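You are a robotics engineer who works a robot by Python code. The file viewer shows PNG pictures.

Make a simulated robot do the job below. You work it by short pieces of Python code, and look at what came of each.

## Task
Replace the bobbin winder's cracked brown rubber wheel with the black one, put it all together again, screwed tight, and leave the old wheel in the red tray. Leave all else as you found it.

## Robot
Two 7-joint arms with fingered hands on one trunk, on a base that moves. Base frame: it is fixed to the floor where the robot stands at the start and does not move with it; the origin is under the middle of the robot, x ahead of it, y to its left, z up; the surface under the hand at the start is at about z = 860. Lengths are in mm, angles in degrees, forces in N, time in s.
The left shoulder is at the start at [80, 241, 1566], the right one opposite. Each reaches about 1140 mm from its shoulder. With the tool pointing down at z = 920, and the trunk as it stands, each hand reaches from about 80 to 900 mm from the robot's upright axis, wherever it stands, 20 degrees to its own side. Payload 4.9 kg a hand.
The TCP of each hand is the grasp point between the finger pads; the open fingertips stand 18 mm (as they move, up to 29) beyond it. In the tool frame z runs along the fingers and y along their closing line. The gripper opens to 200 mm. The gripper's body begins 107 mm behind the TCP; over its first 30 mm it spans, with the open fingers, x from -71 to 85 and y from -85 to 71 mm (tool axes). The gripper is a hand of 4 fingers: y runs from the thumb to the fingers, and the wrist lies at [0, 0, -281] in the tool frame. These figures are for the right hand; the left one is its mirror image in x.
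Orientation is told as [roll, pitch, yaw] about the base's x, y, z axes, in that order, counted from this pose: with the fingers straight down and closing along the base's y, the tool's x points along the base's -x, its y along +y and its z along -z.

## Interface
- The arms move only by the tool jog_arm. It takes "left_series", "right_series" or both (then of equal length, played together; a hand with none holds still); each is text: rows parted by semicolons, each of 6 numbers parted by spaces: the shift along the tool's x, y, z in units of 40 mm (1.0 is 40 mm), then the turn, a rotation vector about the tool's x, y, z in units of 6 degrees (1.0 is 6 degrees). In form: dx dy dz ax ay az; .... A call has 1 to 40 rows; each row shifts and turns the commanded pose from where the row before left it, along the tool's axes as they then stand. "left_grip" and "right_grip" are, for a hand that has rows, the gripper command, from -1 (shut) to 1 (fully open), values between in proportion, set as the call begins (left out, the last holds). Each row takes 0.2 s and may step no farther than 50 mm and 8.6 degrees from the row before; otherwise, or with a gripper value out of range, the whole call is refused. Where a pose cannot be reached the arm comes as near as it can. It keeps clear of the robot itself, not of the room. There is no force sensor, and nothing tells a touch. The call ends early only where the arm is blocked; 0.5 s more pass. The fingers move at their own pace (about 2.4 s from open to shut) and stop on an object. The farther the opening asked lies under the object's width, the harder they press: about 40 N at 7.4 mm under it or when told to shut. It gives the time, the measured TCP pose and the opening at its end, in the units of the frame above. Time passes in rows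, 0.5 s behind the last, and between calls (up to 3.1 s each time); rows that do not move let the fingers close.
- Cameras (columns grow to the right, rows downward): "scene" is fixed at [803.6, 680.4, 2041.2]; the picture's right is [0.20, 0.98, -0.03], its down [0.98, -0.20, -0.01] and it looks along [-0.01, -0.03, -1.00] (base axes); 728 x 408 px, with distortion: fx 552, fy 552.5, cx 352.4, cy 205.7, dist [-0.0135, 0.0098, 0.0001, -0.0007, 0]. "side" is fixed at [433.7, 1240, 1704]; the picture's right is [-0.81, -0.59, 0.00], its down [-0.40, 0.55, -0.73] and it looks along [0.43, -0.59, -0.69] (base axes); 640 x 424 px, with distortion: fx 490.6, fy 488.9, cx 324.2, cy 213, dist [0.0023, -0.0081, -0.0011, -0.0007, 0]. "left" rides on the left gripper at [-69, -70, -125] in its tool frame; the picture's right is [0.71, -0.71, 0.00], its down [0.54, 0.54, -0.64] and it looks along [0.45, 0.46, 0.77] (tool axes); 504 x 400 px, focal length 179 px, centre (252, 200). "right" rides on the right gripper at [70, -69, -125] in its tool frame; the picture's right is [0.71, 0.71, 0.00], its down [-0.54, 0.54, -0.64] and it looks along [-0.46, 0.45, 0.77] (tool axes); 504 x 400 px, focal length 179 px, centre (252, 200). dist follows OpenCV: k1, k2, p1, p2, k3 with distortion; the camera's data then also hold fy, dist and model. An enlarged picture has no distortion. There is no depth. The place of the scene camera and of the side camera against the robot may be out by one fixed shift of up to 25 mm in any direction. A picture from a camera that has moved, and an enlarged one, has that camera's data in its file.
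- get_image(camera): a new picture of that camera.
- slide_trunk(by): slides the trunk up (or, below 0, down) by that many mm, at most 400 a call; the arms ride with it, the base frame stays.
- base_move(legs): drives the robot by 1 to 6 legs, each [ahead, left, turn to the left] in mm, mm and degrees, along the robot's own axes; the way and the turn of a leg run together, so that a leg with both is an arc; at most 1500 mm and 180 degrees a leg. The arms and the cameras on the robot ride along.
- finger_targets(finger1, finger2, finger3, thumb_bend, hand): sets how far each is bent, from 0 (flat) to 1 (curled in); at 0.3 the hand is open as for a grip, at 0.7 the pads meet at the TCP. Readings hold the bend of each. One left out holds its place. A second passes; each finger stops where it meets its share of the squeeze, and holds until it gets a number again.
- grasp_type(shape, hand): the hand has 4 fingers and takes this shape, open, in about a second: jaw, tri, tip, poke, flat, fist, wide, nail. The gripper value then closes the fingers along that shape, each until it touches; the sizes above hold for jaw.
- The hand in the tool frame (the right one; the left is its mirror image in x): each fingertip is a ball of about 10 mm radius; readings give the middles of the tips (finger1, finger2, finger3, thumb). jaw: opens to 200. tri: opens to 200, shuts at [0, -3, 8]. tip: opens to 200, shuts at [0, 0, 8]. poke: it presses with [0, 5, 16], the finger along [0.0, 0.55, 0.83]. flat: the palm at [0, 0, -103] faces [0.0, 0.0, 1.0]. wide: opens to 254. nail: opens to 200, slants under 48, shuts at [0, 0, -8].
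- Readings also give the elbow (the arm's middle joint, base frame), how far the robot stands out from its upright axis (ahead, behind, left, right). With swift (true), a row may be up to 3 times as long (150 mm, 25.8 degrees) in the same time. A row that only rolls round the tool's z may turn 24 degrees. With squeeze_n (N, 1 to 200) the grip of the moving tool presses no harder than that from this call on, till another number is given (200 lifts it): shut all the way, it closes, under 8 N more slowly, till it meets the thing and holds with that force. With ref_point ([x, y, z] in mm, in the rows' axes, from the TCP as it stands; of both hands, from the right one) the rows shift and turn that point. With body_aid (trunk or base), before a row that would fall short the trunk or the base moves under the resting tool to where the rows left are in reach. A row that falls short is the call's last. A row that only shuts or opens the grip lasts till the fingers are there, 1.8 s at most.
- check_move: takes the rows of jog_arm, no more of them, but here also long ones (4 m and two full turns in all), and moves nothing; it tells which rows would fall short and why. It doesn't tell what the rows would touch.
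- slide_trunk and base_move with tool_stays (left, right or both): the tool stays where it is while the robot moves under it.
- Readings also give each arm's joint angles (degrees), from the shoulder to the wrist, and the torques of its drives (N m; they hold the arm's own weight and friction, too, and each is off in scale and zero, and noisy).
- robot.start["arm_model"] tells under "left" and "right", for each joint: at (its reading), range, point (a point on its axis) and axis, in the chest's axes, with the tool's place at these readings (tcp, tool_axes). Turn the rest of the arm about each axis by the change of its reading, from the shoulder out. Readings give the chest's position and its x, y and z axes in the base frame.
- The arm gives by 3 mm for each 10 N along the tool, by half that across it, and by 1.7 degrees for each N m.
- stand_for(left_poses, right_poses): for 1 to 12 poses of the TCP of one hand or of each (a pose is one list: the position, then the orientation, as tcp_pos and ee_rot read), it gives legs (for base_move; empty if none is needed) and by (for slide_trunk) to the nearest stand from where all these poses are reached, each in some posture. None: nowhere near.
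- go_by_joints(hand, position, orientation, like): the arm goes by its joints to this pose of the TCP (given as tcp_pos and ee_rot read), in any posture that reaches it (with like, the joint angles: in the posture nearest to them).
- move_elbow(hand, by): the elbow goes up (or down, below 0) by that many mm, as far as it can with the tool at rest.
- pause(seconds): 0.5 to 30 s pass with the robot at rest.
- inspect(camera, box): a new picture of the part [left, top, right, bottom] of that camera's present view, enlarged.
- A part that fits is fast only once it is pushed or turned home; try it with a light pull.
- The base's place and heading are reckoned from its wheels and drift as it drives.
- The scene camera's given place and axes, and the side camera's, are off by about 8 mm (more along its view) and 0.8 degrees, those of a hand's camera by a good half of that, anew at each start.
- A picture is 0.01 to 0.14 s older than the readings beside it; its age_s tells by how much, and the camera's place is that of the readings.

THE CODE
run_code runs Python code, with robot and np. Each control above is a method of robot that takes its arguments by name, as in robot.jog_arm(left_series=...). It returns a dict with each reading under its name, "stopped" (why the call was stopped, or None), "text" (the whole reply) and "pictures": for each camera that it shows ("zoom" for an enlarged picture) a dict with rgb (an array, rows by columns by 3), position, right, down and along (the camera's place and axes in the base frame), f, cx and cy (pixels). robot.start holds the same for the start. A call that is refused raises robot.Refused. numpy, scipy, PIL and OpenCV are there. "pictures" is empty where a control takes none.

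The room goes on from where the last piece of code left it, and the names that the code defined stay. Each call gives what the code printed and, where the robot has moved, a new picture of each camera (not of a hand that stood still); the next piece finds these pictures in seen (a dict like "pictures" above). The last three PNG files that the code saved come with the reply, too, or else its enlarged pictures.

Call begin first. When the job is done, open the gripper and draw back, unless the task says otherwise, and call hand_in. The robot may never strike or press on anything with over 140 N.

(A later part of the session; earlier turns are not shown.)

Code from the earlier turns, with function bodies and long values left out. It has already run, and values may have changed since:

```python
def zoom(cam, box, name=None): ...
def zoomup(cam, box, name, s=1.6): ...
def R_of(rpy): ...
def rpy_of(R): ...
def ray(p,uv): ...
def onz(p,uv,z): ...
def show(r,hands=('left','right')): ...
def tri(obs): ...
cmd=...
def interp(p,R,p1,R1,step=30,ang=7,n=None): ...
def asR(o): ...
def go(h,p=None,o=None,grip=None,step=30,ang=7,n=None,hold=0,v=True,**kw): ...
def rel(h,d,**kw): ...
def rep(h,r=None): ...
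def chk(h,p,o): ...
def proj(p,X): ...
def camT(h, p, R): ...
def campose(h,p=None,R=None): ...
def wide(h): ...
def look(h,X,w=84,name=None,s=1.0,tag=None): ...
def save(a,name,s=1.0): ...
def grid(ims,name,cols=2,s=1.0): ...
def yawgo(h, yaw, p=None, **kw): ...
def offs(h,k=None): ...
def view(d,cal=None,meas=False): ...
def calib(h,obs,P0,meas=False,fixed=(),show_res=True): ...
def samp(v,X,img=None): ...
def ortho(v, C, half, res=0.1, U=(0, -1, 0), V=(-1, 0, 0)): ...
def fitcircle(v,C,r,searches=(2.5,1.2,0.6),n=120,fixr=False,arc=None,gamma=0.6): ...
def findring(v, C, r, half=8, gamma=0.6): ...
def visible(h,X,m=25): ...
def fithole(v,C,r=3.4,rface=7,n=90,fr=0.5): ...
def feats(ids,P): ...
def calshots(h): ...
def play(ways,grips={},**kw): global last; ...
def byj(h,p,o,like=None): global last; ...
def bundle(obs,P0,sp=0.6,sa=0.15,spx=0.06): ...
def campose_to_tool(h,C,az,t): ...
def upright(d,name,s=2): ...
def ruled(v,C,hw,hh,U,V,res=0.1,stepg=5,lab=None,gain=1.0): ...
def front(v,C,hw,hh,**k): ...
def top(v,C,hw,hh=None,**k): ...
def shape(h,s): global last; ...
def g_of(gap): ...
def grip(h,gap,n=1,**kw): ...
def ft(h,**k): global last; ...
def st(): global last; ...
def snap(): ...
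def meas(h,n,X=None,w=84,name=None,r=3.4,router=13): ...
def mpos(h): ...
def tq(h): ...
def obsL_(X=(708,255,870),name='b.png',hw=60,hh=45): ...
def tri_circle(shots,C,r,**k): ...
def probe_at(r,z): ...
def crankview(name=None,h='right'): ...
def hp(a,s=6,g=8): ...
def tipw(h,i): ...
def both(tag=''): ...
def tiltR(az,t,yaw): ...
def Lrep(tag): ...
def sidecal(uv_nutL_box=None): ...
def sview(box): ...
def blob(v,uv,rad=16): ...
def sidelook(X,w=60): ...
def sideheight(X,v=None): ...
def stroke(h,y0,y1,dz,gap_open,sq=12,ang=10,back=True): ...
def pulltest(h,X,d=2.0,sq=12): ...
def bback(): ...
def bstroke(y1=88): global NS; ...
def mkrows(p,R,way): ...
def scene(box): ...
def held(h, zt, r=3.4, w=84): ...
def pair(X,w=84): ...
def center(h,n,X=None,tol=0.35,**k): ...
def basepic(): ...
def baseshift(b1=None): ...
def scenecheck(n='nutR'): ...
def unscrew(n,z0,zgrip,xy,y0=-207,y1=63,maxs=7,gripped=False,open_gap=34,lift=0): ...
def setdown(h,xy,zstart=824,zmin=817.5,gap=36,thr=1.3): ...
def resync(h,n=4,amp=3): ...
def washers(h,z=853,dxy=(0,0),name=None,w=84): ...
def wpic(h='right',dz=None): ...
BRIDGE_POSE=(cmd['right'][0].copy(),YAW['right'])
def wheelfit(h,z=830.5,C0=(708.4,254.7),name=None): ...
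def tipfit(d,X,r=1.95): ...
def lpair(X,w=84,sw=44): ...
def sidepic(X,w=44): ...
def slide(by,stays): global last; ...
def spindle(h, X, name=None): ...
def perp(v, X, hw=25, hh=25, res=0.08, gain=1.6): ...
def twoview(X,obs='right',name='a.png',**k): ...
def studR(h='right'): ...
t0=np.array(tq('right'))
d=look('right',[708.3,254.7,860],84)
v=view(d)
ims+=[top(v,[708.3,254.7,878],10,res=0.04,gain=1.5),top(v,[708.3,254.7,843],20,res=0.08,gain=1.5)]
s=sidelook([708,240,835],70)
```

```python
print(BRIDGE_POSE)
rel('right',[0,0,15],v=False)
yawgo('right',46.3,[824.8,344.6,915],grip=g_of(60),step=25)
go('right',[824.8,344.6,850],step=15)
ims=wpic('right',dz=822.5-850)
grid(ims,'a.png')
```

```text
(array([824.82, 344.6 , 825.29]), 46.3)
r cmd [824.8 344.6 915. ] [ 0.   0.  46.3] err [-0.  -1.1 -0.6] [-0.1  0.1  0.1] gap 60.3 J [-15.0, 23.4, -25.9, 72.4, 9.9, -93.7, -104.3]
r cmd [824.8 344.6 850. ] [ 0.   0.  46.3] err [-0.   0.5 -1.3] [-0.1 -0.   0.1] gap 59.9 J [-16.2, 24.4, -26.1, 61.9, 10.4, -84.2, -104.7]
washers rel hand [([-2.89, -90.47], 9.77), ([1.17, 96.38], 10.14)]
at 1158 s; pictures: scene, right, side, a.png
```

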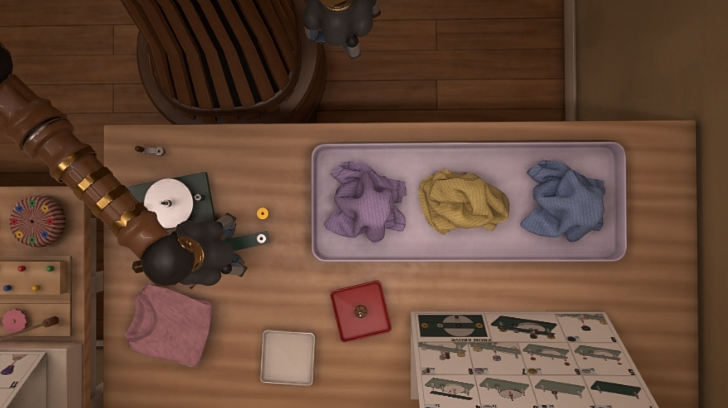

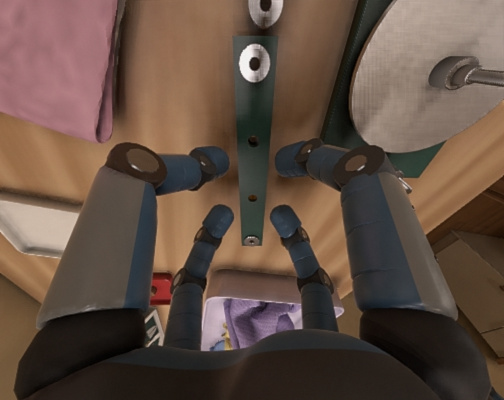

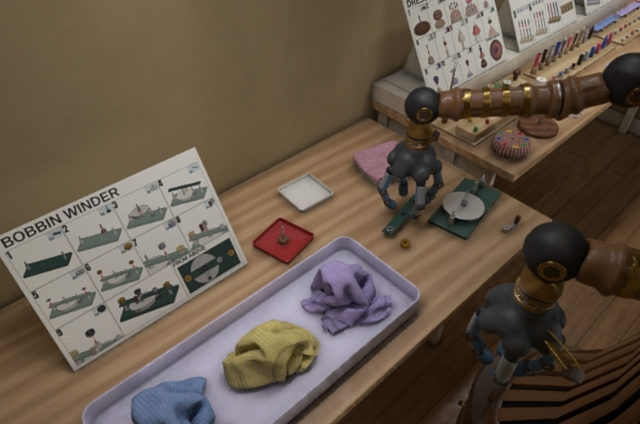

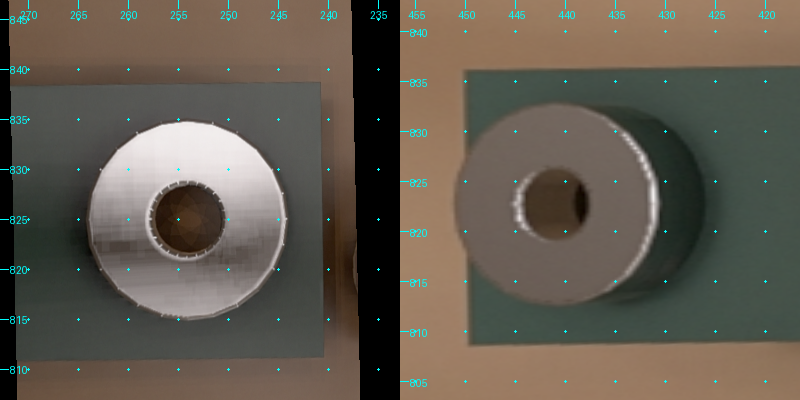

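```python
yawgo('right',46.1,[823.8,345.2,832],step=8)
go('right',[823.8,345.2,825.3],step=3)
ims=wpic('right')
grip('right',30,4,squeeze_n=12)
ims+=wpic('right')
rel('right',[0,0,12],step=3)
ims+=wpic('right')
grid(ims,'a.png')
s=sidelook([824,345,830],80); save(s['rgb'],'b.png')
```

```text
r cmd [823.8 345.2 832. ] [ 0.   0.  46.1] err [-0.9 -0.7 -0.1] [-0.1 -0.   0.3] gap 59.9 J [-16.8, 24.7, -26.2, 59.0, 10.7, -81.6, -104.6]
r cmd [823.8 345.2 825.3] [ 0.   0.  46.1] err [ 0.8  1.7 -1.4] [-0.1 -0.1  0.3] gap 59.9 J [-17.2, 25.2, -26.2, 57.2, 10.9, -80.2, -104.5]
washers rel hand [([-1.4, -92.05], 9.6), ([2.58, 91.42], 9.99)]
r gap 41.4 [0.63, 0.64, 0.63, 0.62] [[27.8, 2.1, 6.6], [2.2, 26.8, 5.5], [-27.2, -3.1, 6.1], [-0.1, -29.5, 5.9]]
washers rel hand [([-2.91, -90.51], 9.69), ([3.78, 95.0], 10.11)]
r cmd [823.8 345.2 837.3] [ 0.   0.  46.1] err [0.5 0.6 1.8] [-0.1 -0.1  0.3] gap 41.5 J [-16.6, 24.5, -26.3, 60.3, 10.6, -82.7, -104.5]
washers rel hand [([-2.84, -89.8], 9.78), ([3.28, 92.58], 9.83)]
at 1164 s; pictures: scene, right, side, a.png, b.png
```

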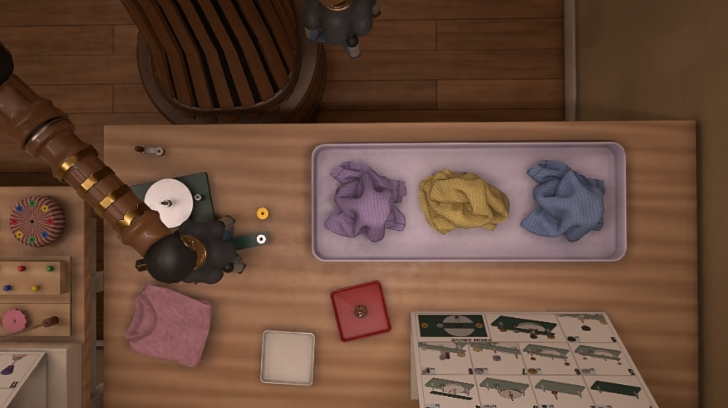

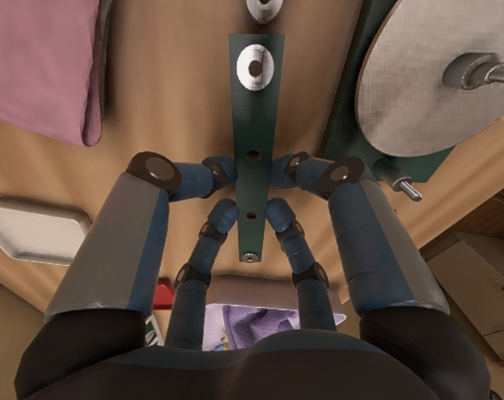

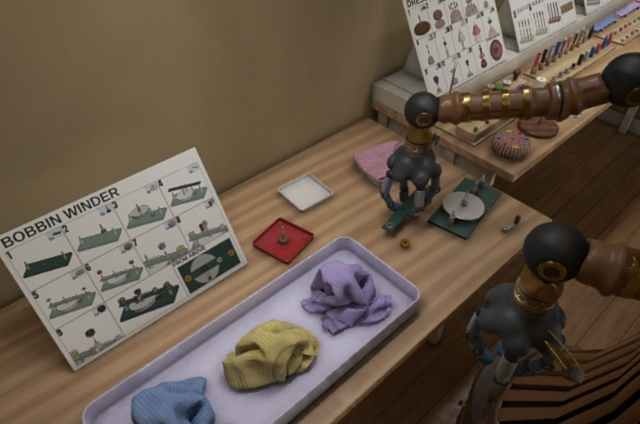

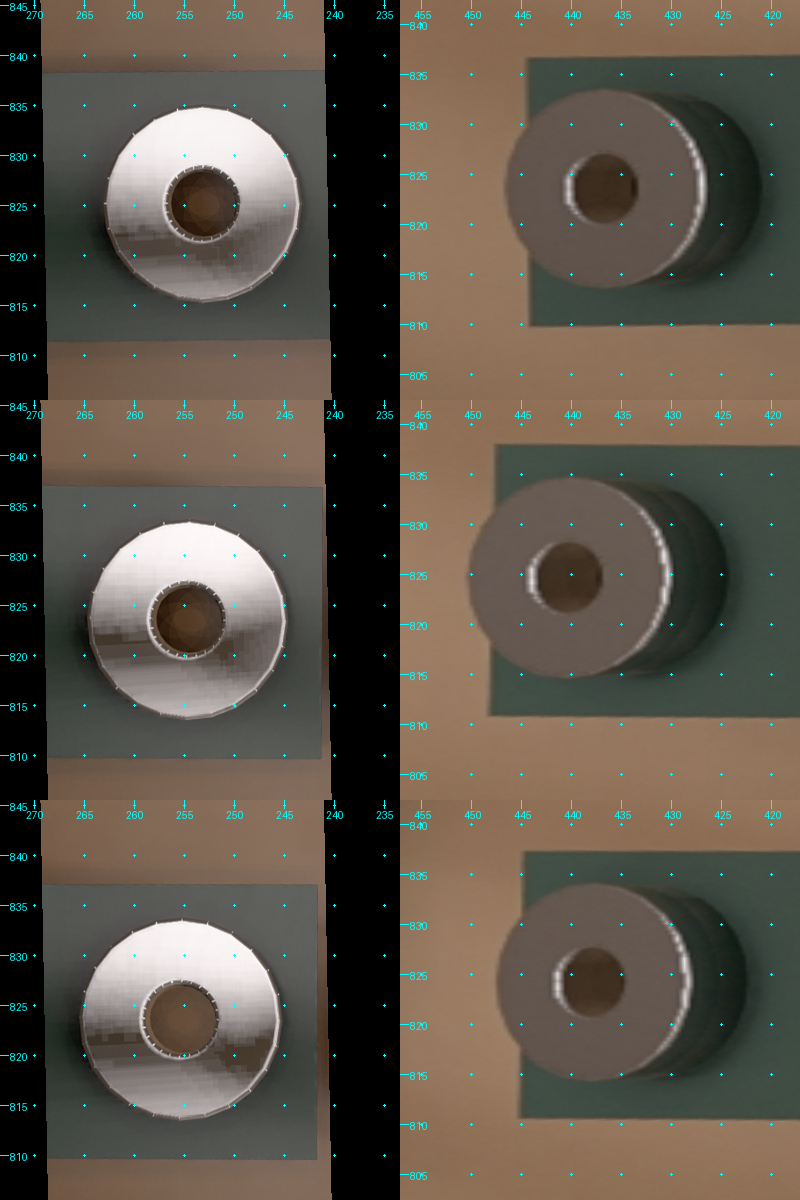

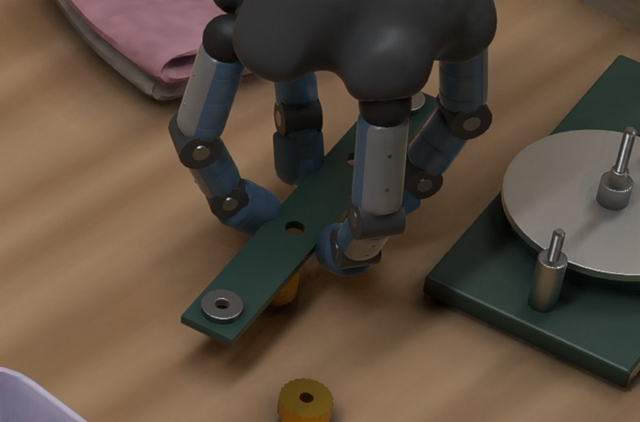

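```python
rel('right',[0,0,66],step=6,v=False)
yawgo('right',45.3,[707.8,230.8,903.3],step=8)
ims=wpic('right')
d=look('right',[706.5,141,862],84); v=view(d)
ims+=[top(v,[706.5,141,862.5],12,res=0.06,gain=1.3)]
d=look('right',[709.5,324.5,850],84); v=view(d)
ims+=[ruled(v,[709.5,324.5,850],20,20,(-1,0,0),(0,0,-1),res=0.1)]
grid(ims,'a.png')
s=sidelook([708,240,870],80); save(s['rgb'],'b.png')
```

```text
r cmd [707.8 230.8 903.3] [ 0.   0.  45.3] err [-2.   0.8  1.1] [-0.1  0.1  0.1] gap 41.3 J [-3.0, 1.8, -23.4, 97.6, 0.6, -99.4, -116.5]
washers rel hand [([-2.96, -89.8], 9.83), ([3.39, 92.34], 9.8)]
at 1172 s; pictures: scene, right, side, a.png, b.png
```

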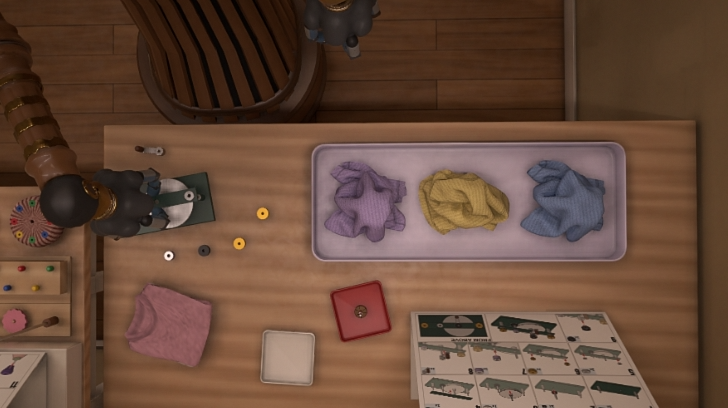

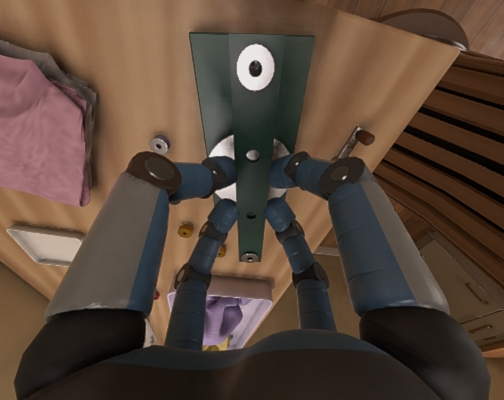

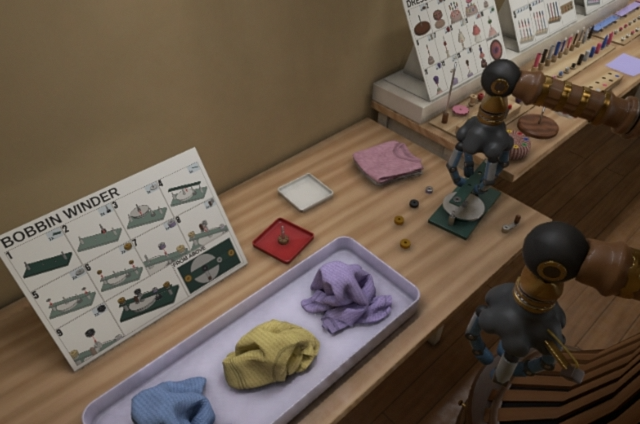

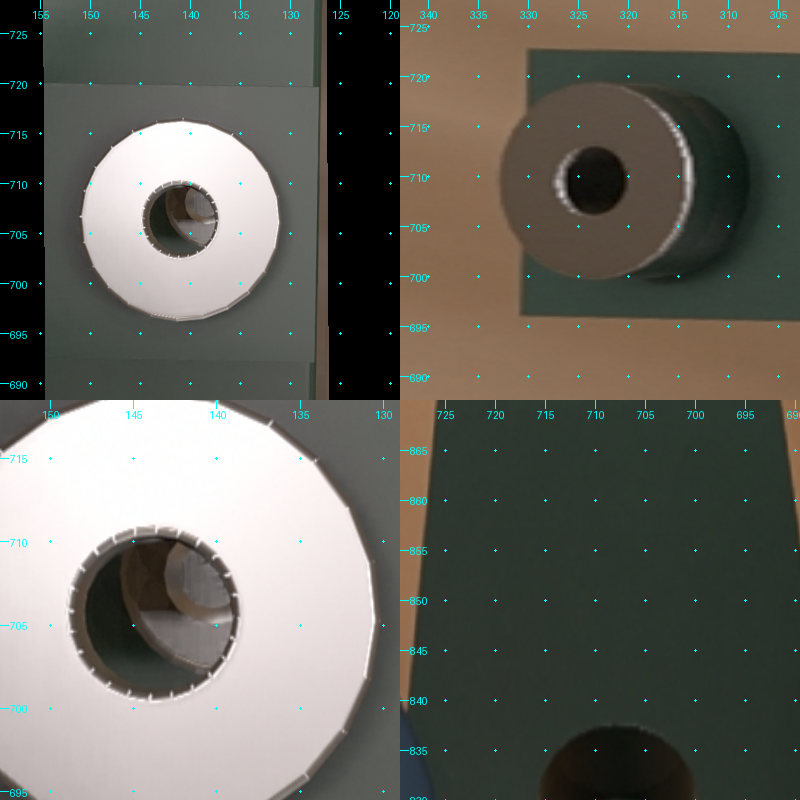

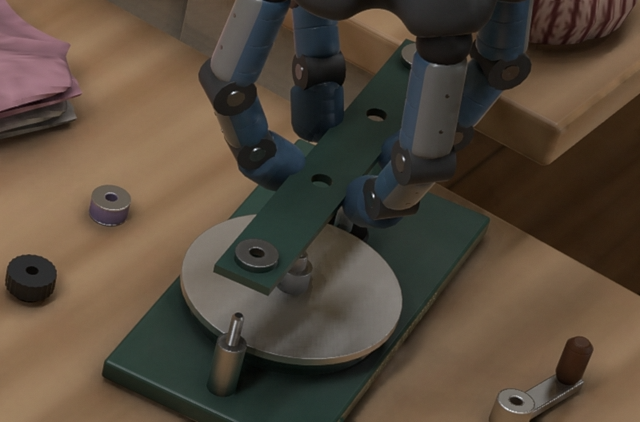

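```python
def bridgeview(name='a.png'):
    p=cmd['right'][0]; ims=[]
    d=look('right',[706.5,141,862],84); v=view(d); zt=p[2]-0.3
    f=fitcircle(v,[p[0]-1.5,p[1]-89.8,zt],9.8,searches=(1.5,0.6)); g=fitcircle(v,[f['C'][0],f['C'][1],862.5],2,searches=(1.5,0.6),n=60)
    print('washerR',f['C'].round(2),round(f['r'],2),'stud',g and (g['C'].round(2),round(g['r'],2),round(g['mad'],2)))
    ims+=[top(v,[706.5,141,862.5],10,res=0.05,gain=1.3)]
    for X in ([708.3,254.6,p[2]-3.3],[707.3,192.9,p[2]-3.3]):
        v=view(look('right',X,84)); ims+=[top(v,X,10,res=0.05,gain=2.0)]
    X=[709.5,324.5,zt]; v=view(look('right',X,84)); ims+=[top(v,X,14,res=0.07,gain=1.6)]
    grid(ims,name)
go('right',[709.1,230.5,889],step=4)
bridgeview()
s=sidelook([708,270,870],50); save(s['rgb'],'b.png')
```

```text
r cmd [709.1 230.5 889. ] [ 0.   0.  45.3] err [-1.1  1.6 -0.8] [-0.2  0.2  0.1] gap 41.2 J [-2.9, 1.8, -23.3, 95.5, 0.6, -97.3, -116.6]
washerR [707.71 140.67 888.7 ] 9.82 stud (array([708.16, 140.8 , 862.5 ]), np.float64(2.93), 0.05)
at 1174 s; pictures: scene, right, side, a.png, b.png
```

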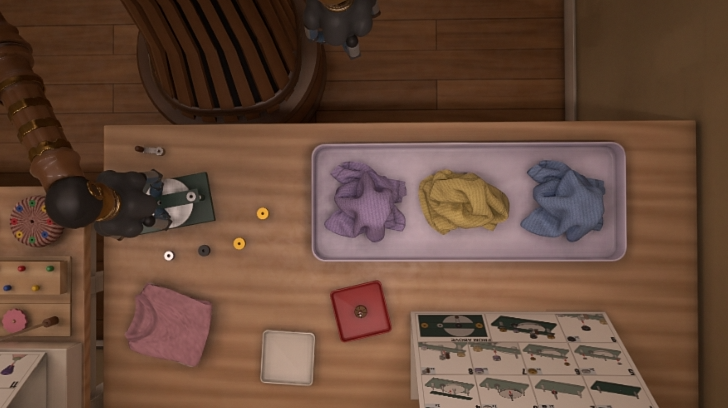

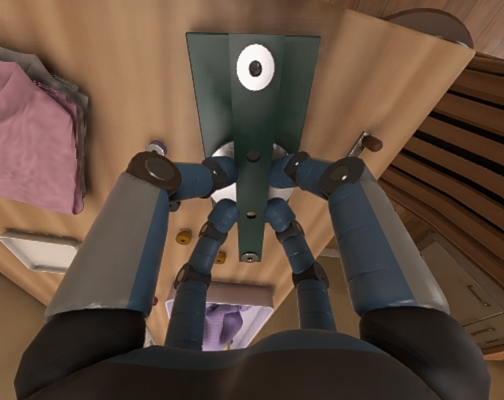

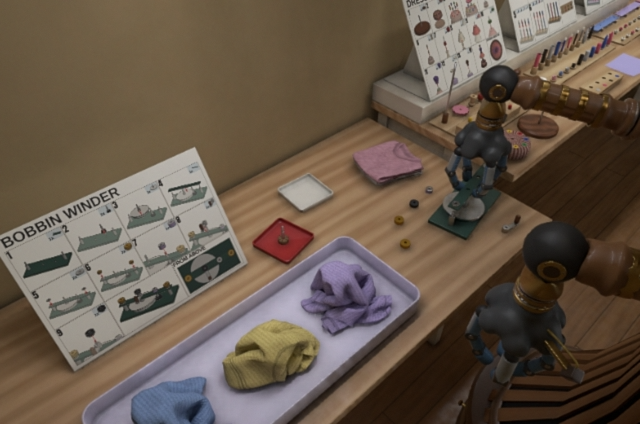

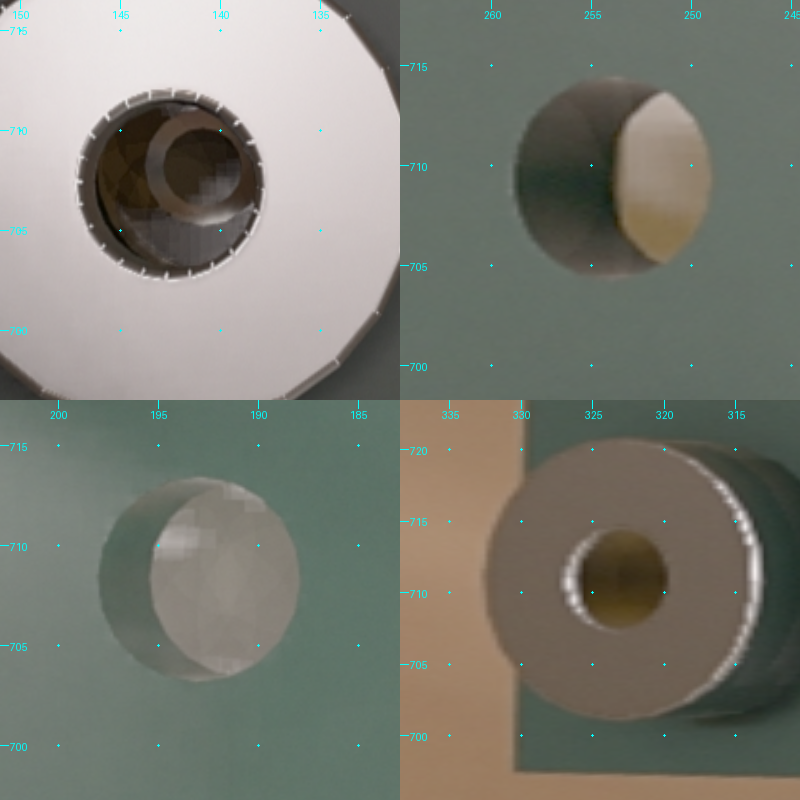

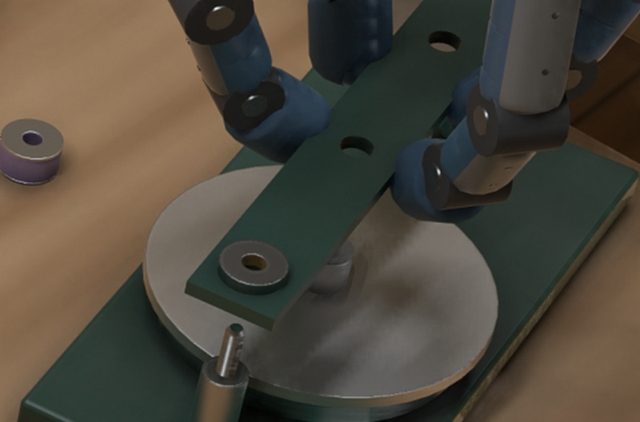

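```python
t0=np.array(tq('right'))
for z in [885,881,877,873.5]:
    go('right',[709.5,230.7,z],v=False); print(z,(np.array(tq('right'))-t0).round(1))
bridgeview()
wpic('right')
s=sidelook([708,290,865],44); save(s['rgb'],'b.png')
```

```text
885 [-0.2 -0.1 -0.2 -0.2  0.  -0.2 -0. ]
881 [-0.4  0.1 -0.1 -0.2  0.  -0.2 -0. ]
877 [-0.1 -0.1 -0.2 -0.4  0.  -0.1  0. ]
873.5 [-0.5 -0.4 -0.3 -0.1  0.  -0.2  0. ]
washerR [707.79 140.95 873.18] 9.82 stud (array([706.47, 140.45, 862.5 ]), np.float64(1.99), 0.02)
washers rel hand [([-3.25, -89.73], 9.82), ([3.5, 92.46], 9.83)]
at 1176 s; pictures: scene, right, side, a.png, b.png
```

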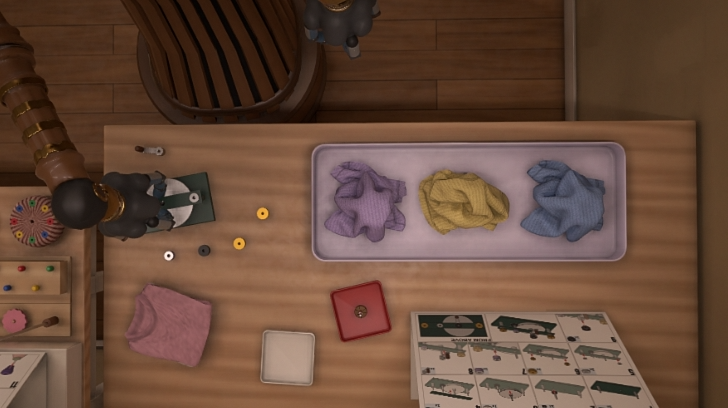

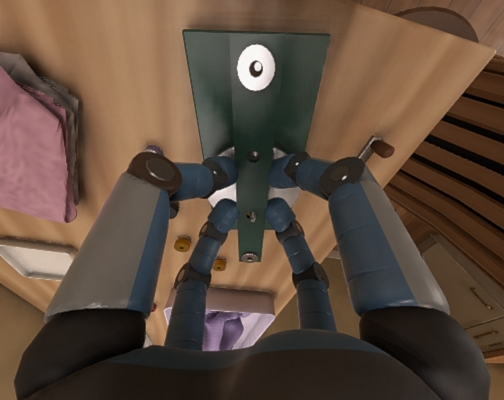

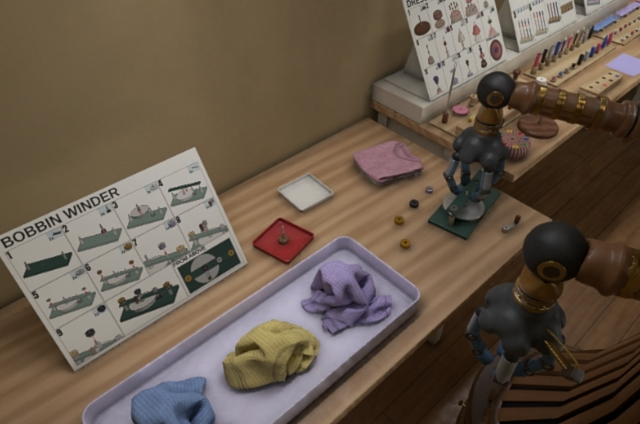

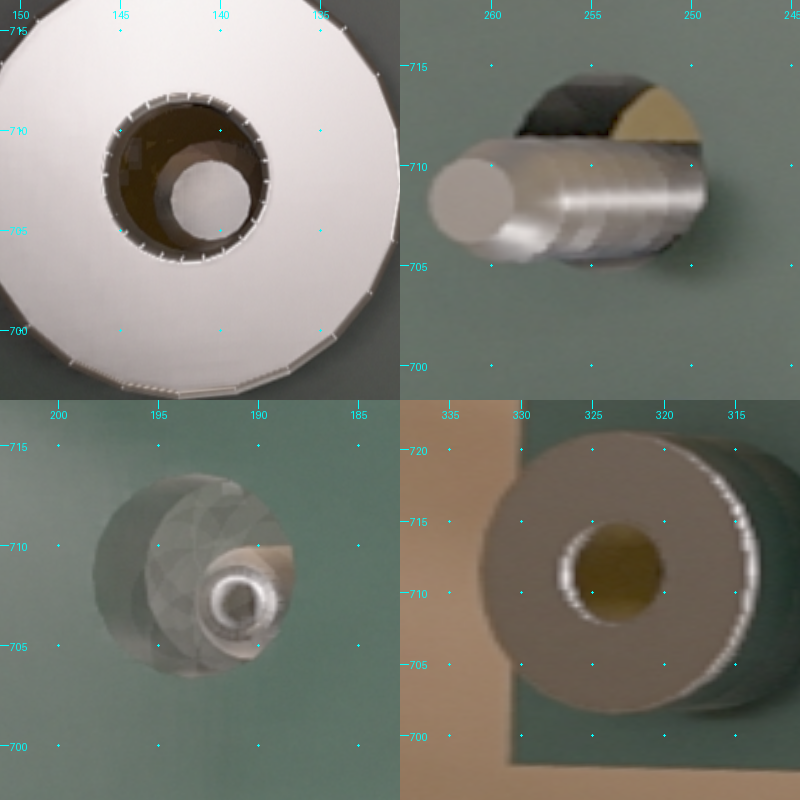

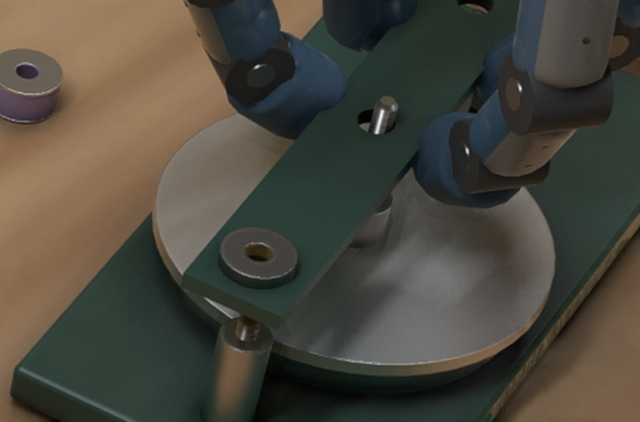

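```python
def wstud(name=None):
    p=cmd['right'][0]; v=view(look('right',[706.5,141,862],84)); zt=p[2]-0.3
    f=fitcircle(v,[p[0]-1.6,p[1]-89.8,zt],9.8,searches=(1.5,0.6)); 
    C=findring(v,[f['C'][0],f['C'][1],862.5],2.0,half=2); g=fitcircle(v,C,2,searches=(0.5,0.3),n=60)
    off=(g['C']-f['C'])[:2]; print('z %.1f'%p[2],'washer',f['C'].round(2),round(f['r'],2),'stud',g['C'].round(2),round(g['r'],2),round(g['mad'],2),'off',off.round(2))
    return off,f,g,top(v,[f['C'][0],f['C'][1],862.5],8,res=0.05,gain=1.3)
ims=[]
go('right',[708.2,230.25,873],v=False)
for i in range(3):
    off,f,g,im=wstud(); ims.append(im)
    if np.linalg.norm(off)<0.3 or abs(g['r']-2)>0.15: break
    rel('right',[0.7*off[0],0.7*off[1],-0.3],v=False)
grid(ims,'a.png'); print(cmd['right'][0])
```

```text
z 873.0 washer [706.63 140.4  872.7 ] 9.79 stud [706.63 139.8  862.5 ] 2.0 0.02 off [ 0.  -0.6]
z 872.7 washer [706.71 140.04 872.42] 9.83 stud [708.23 140.33 862.5 ] 2.14 0.07 off [1.52 0.29]
z 872.4 washer [707.62 140.3  872.14] 9.84 stud [707.2  139.72 862.5 ] 2.0 0.02 off [-0.42 -0.58]
[708.95 229.66 872.16]
at 1179 s; pictures: scene, side, a.png
```

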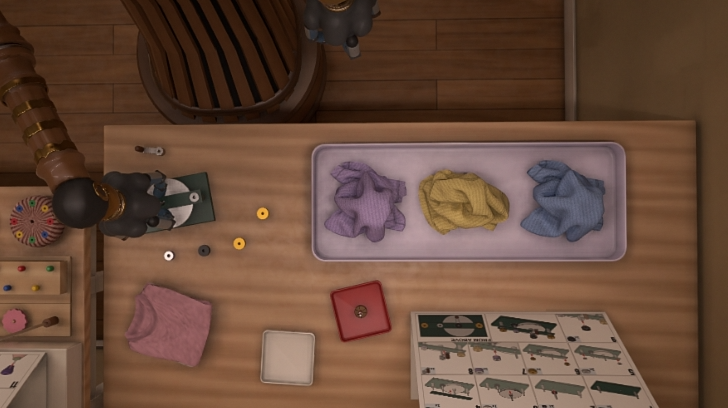

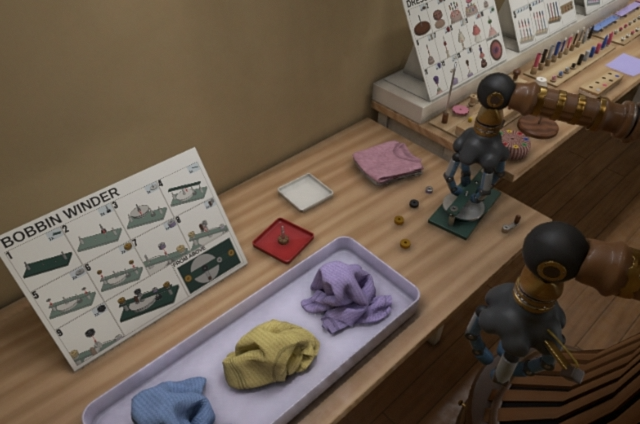

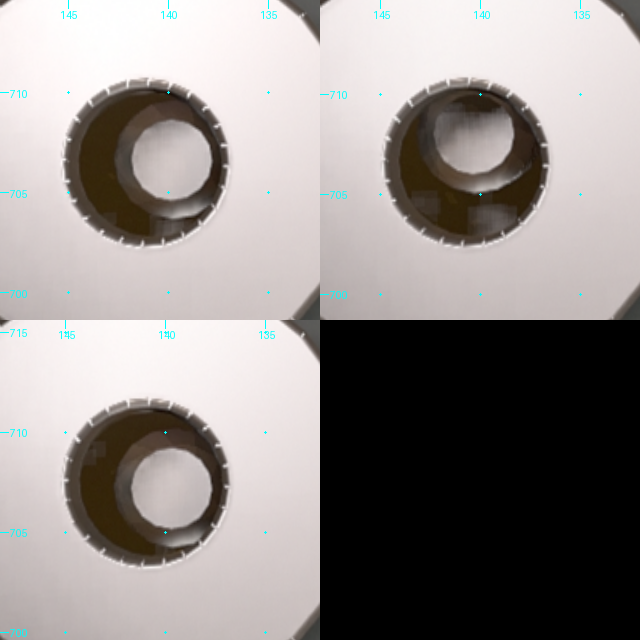

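```python
t0=np.array(tq('right')); ims=[]
for z in [870.5,868.5,866.5,864.5]:
    go('right',[708.6,229.9,z],v=False); dq=(np.array(tq('right'))-t0).round(1); print(z,dq)
    off,f,g,im=wstud()
    if dq[3]<-1.8: break
bridgeview(); wpic('right')
s=sidelook([708,290,865],44); save(s['rgb'],'b.png')
```

```text
870.5 [-0.1  0.   0.   0.3 -0.  -0.   0. ]
z 870.5 washer [706.97 140.18 870.18] 9.86 stud [706.87 140.49 862.5 ] 1.99 0.02 off [-0.1   0.31]
868.5 [-0.4  0.4  0.   0.1  0.   0.1  0. ]
z 868.5 washer [707.   140.07 868.18] 9.79 stud [707.84 140.37 862.5 ] 1.98 0.02 off [0.85 0.3 ]
866.5 [ 0.1 -0.2  0.5  0.3  0.  -0.   0. ]
z 866.5 washer [707.16 140.09 866.18] 9.81 stud [707.73 139.99 862.5 ] 2.01 0.02 off [ 0.57 -0.1 ]
864.5 [ 0.6 -0.4  0.5 -0.4 -0.1  0.  -0. ]
z 864.5 washer [707.05 140.19 864.18] 9.86 stud [707.69 140.12 862.5 ] 2.0 0.02 off [ 0.64 -0.07]
washerR [707.05 140.19 864.18] 9.86 stud (array([707.69, 140.12, 862.5 ]), np.float64(2.01), 0.0)
washers rel hand [([-3.08, -89.68], 9.86), ([3.3, 91.88], 9.76)]
at 1182 s; pictures: scene, right, side, a.png, b.png
```

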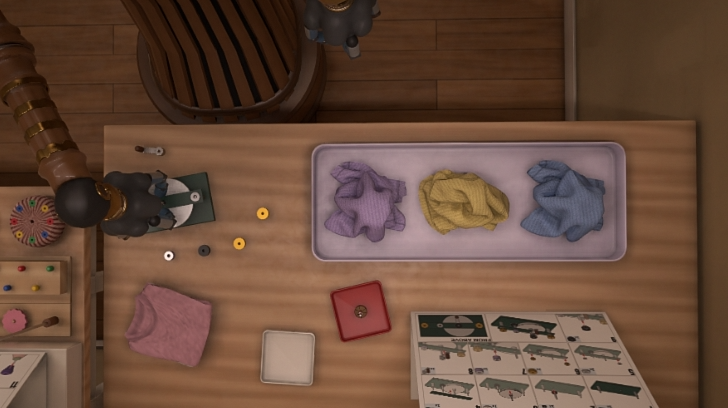

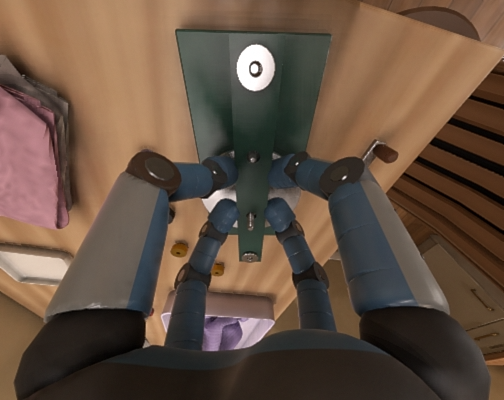

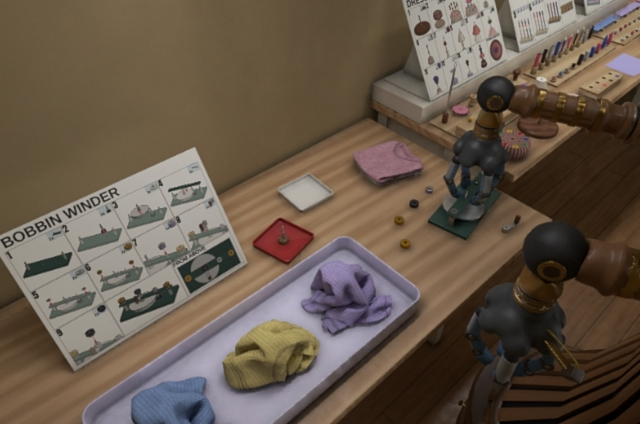

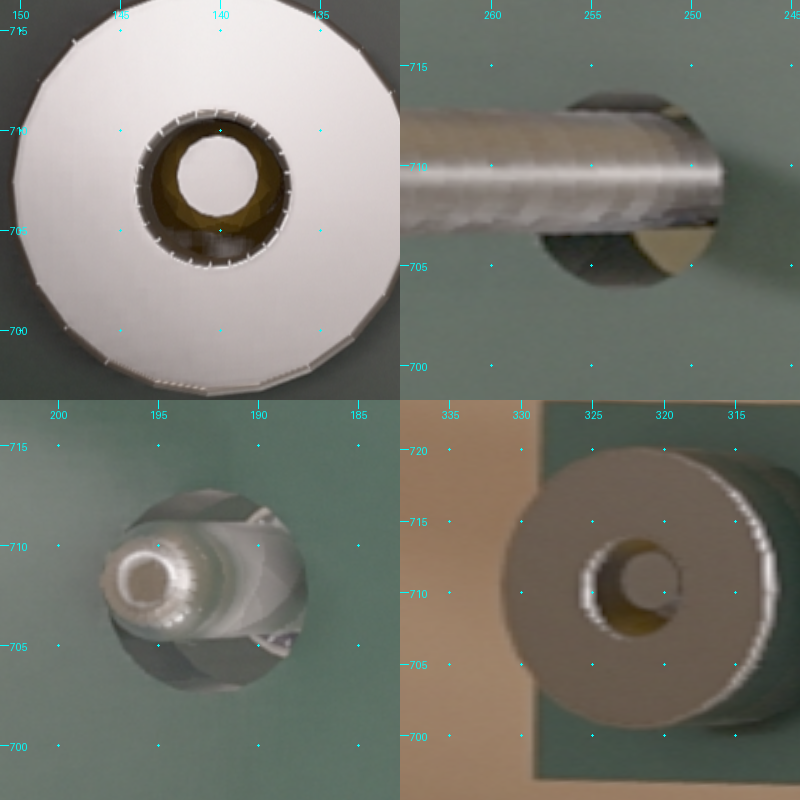

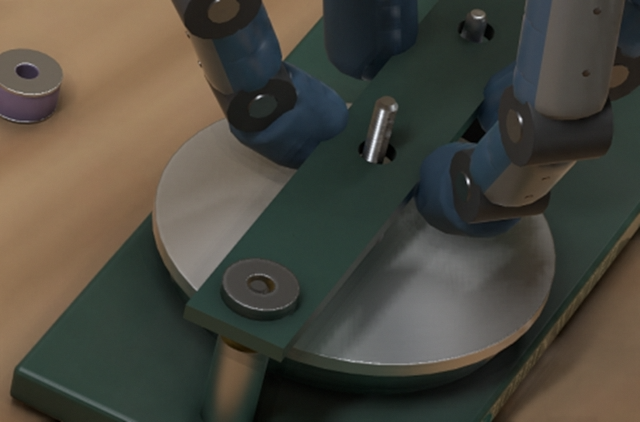

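```python
for z in [862.5,860.5,858.5,857,855.5,854.3,853.3,852.5]:
    go('right',[709.05,229.9,z],v=False); dq=(np.array(tq('right'))-t0).round(1); print(z,dq,mpos('right'))
    wpic('right')
    if dq[3]<-1.8: break
bridgeview()
s=sidelook([708,290,860],44); save(s['rgb'],'b.png')
```

```text
862.5 [ 0.6 -0.6  0.4  0.7 -0.1  0.1 -0. ] [707.6 230.1 862.5]
washers rel hand [([-3.21, -89.74], 9.8), ([3.44, 92.57], 9.85)]
860.5 [0.2 0.3 0.2 0.1 0.  0.  0. ] [707.8 231.2 859.3]
washers rel hand [([-3.01, -89.76], 9.83), ([3.31, 92.22], 9.8)]
858.5 [ 0.2  0.3  0.2  0.1 -0.   0.  -0. ] [708.2 231.2 856.3]
washers rel hand [([-3.14, -89.79], 9.78), ([3.41, 92.79], 9.88)]
857 [ 0.  -0.   0.2  0.6 -0.1  0.   0. ] [708.8 230.2 856.7]
washers rel hand [([-3.2, -89.54], 9.86), ([3.26, 92.04], 9.78)]
855.5 [ 0.5 -0.4  0.4 -0.3 -0.1  0.  -0.1] [707.1 230.8 855.8]
washers rel hand [([-3.28, -89.52], 9.81), ([3.31, 92.71], 9.86)]
854.3 [ 0.2 -0.2  0.   0.1 -0.   0.  -0. ] [707.9 230.6 854.5]
washers rel hand [([-3.28, -89.53], 9.8), ([3.3, 92.91], 9.87)]
853.3 [ 0.1  0.1  0.2 -0.  -0.1 -0.   0. ] [707.9 230.6 854.5]
washers rel hand [([-3.3, -89.52], 9.81), ([3.33, 92.77], 9.84)]
852.5 [ 0.4  0.2  0.5 -0.2  0.   0.  -0. ] [709.1 230.6 852.3]
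washers rel hand [([-3.43, -89.66], 9.72), ([3.29, 94.75], 10.05)]
washerR [707.15 140.21 852.18] 9.72 stud (array([706.79, 140.18, 862.5 ]), np.float64(1.99), 0.01)
at 1188 s; pictures: scene, right, side, a.png, b.png
```

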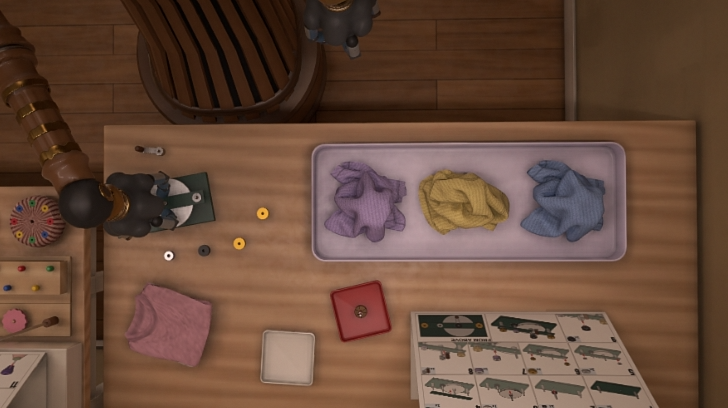

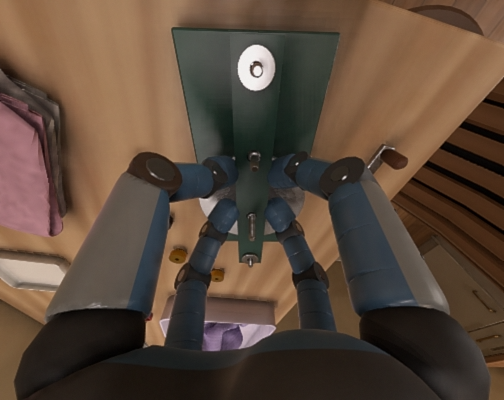

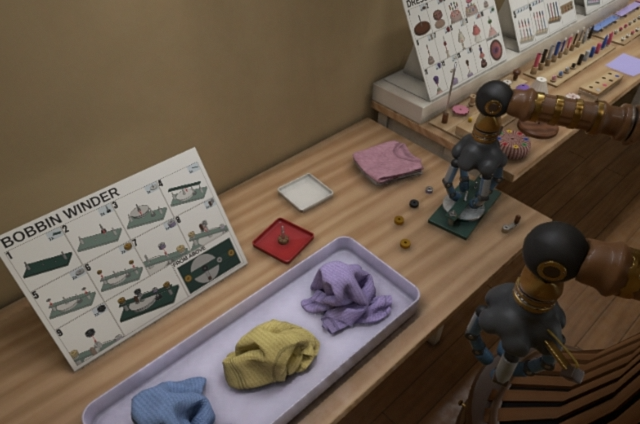

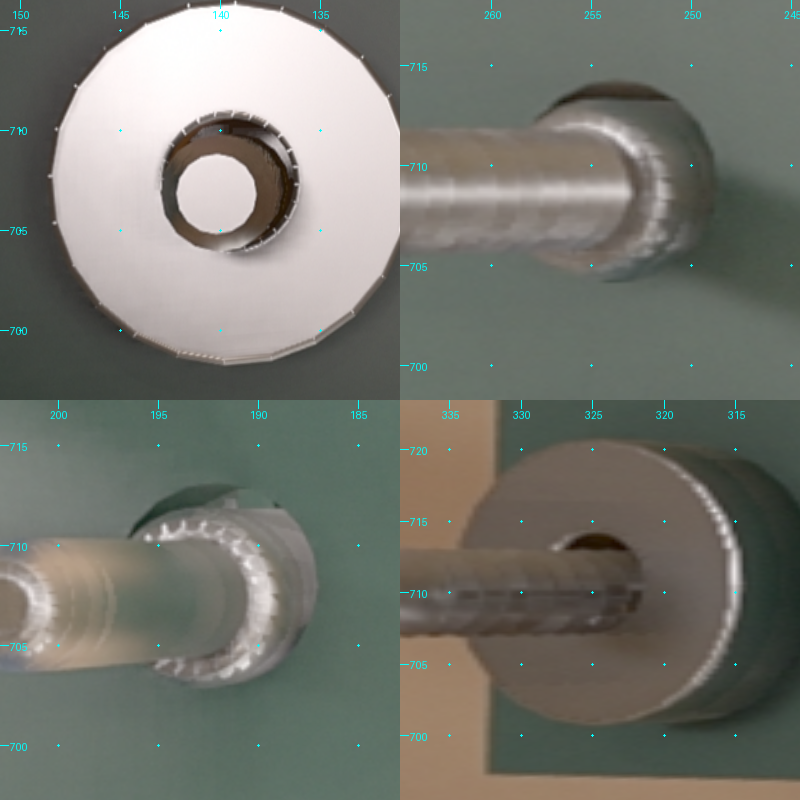

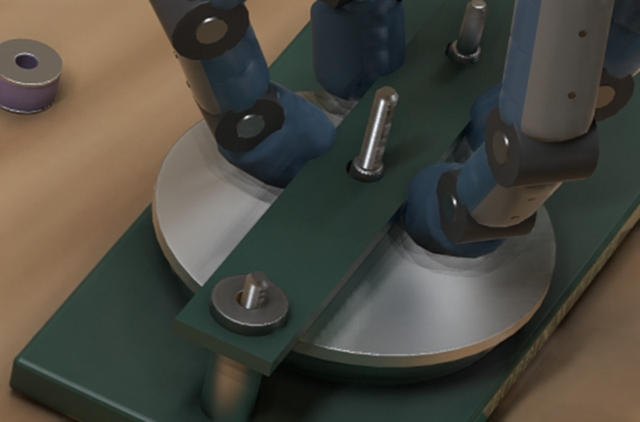

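```python
grip('right',58,3)
rel('right',[0,0,20],step=5,v=False)
rel('right',[0,0,30],step=10,v=False)
ims=washers('right')
d=look('right',[708,232,850],200); v=view(d); save(top(v,[708,232,850],110,res=0.25,stepg=20,gain=1.4),'c.png')
grid(ims,'a.png')
s=sidelook([708,240,850],76); save(s['rgb'],'b.png')
```

```text
r gap 59.7 [0.58, 0.58, 0.59, 0.58] [[38.8, -0.3, 7.9], [0.6, 39.8, 8.6], [-39.5, 0.5, 8.1], [0.1, -39.3, 8.8]]
[(array([706.98, 140.62, 853.  ]), np.float64(9.68), 0.04), (array([711.51, 324.52, 853.  ]), np.float64(9.91), 0.05)]
at 1192 s; pictures: scene, right, side, c.png, a.png, b.png
```

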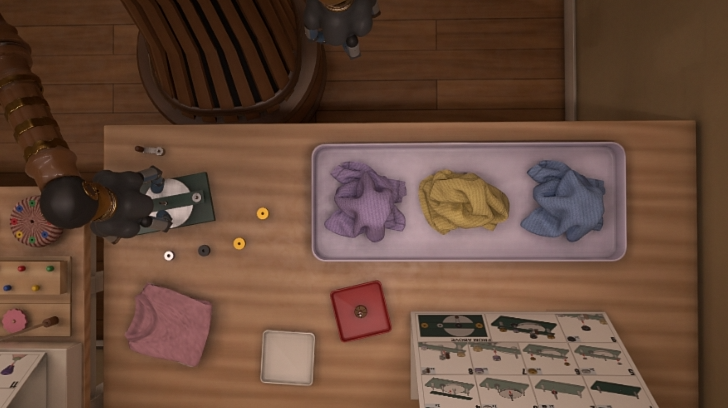

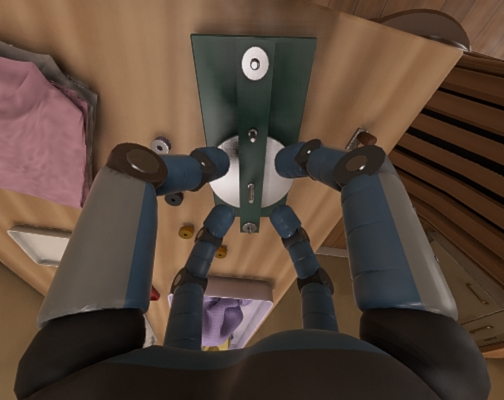

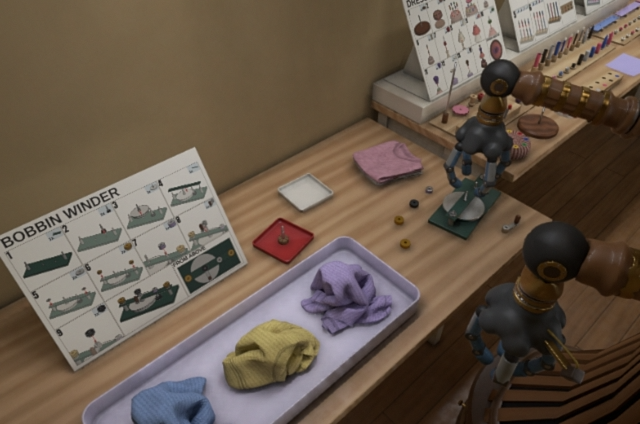

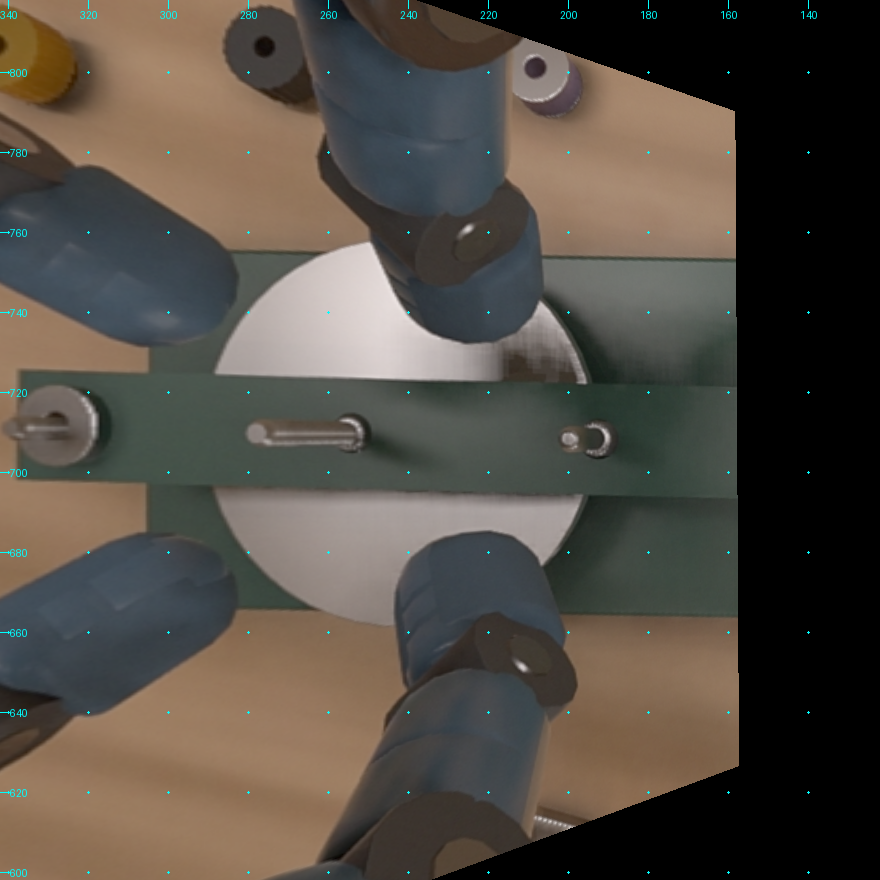

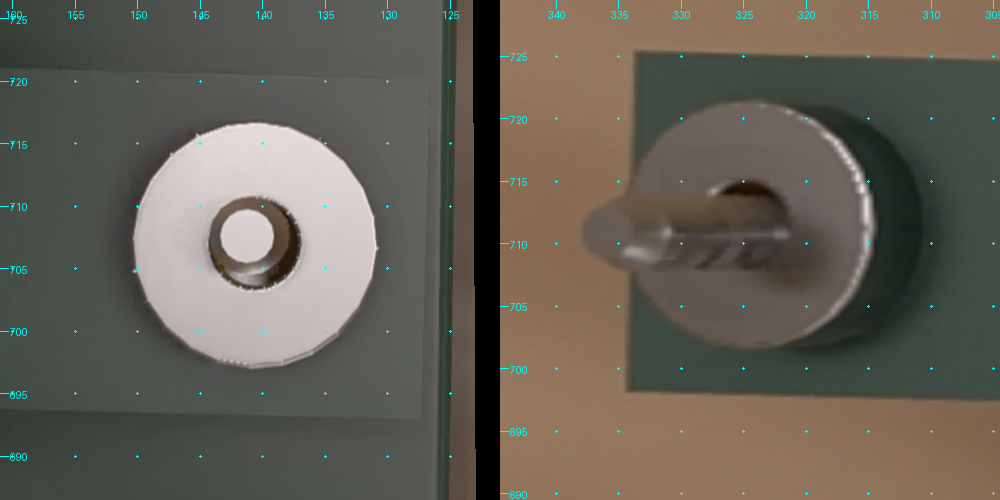

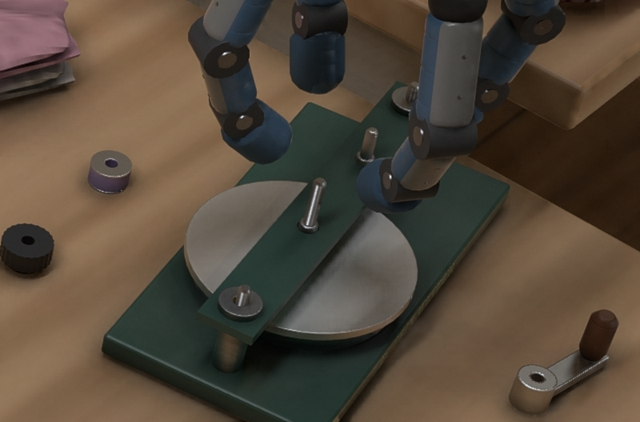

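```python
rel('right',[0,0,12],v=False)
yawgo('right',63,[823.8,384.8,905],grip=g_of(38),step=25)
go('right',[823.8,384.8,840],step=15)
f=meas('right','nutL',[823.8,384.8,815.7],name='a.png')
s1=sidelook([709.5,324.5,850],30); s2=sidelook([706.5,141,850],30)
grid([perp(s1,[709.5,324.5,853]),perp(s2,[706.5,141,853])],'b.png')
```

```text
r cmd [823.8 384.8 905. ] [ 0.  0. 63.] err [ 0.   1.4 -1.4] [-0.1  0.5 -0. ] gap 38.7 J [-17.5, 26.6, -29.1, 67.1, 12.7, -90.9, -116.3]
r cmd [823.8 384.8 840. ] [ 0.  0. 63.] err [-2.1  0.2 -0.2] [0.  0.1 0.1] gap 38.7 J [-19.4, 27.8, -29.4, 56.1, 13.4, -80.9, -116.8]
nutL seen-known [2.08 0.7 ] r 3.10 mad 0.04
at 1196 s; pictures: scene, right, side, a.png, b.png
```

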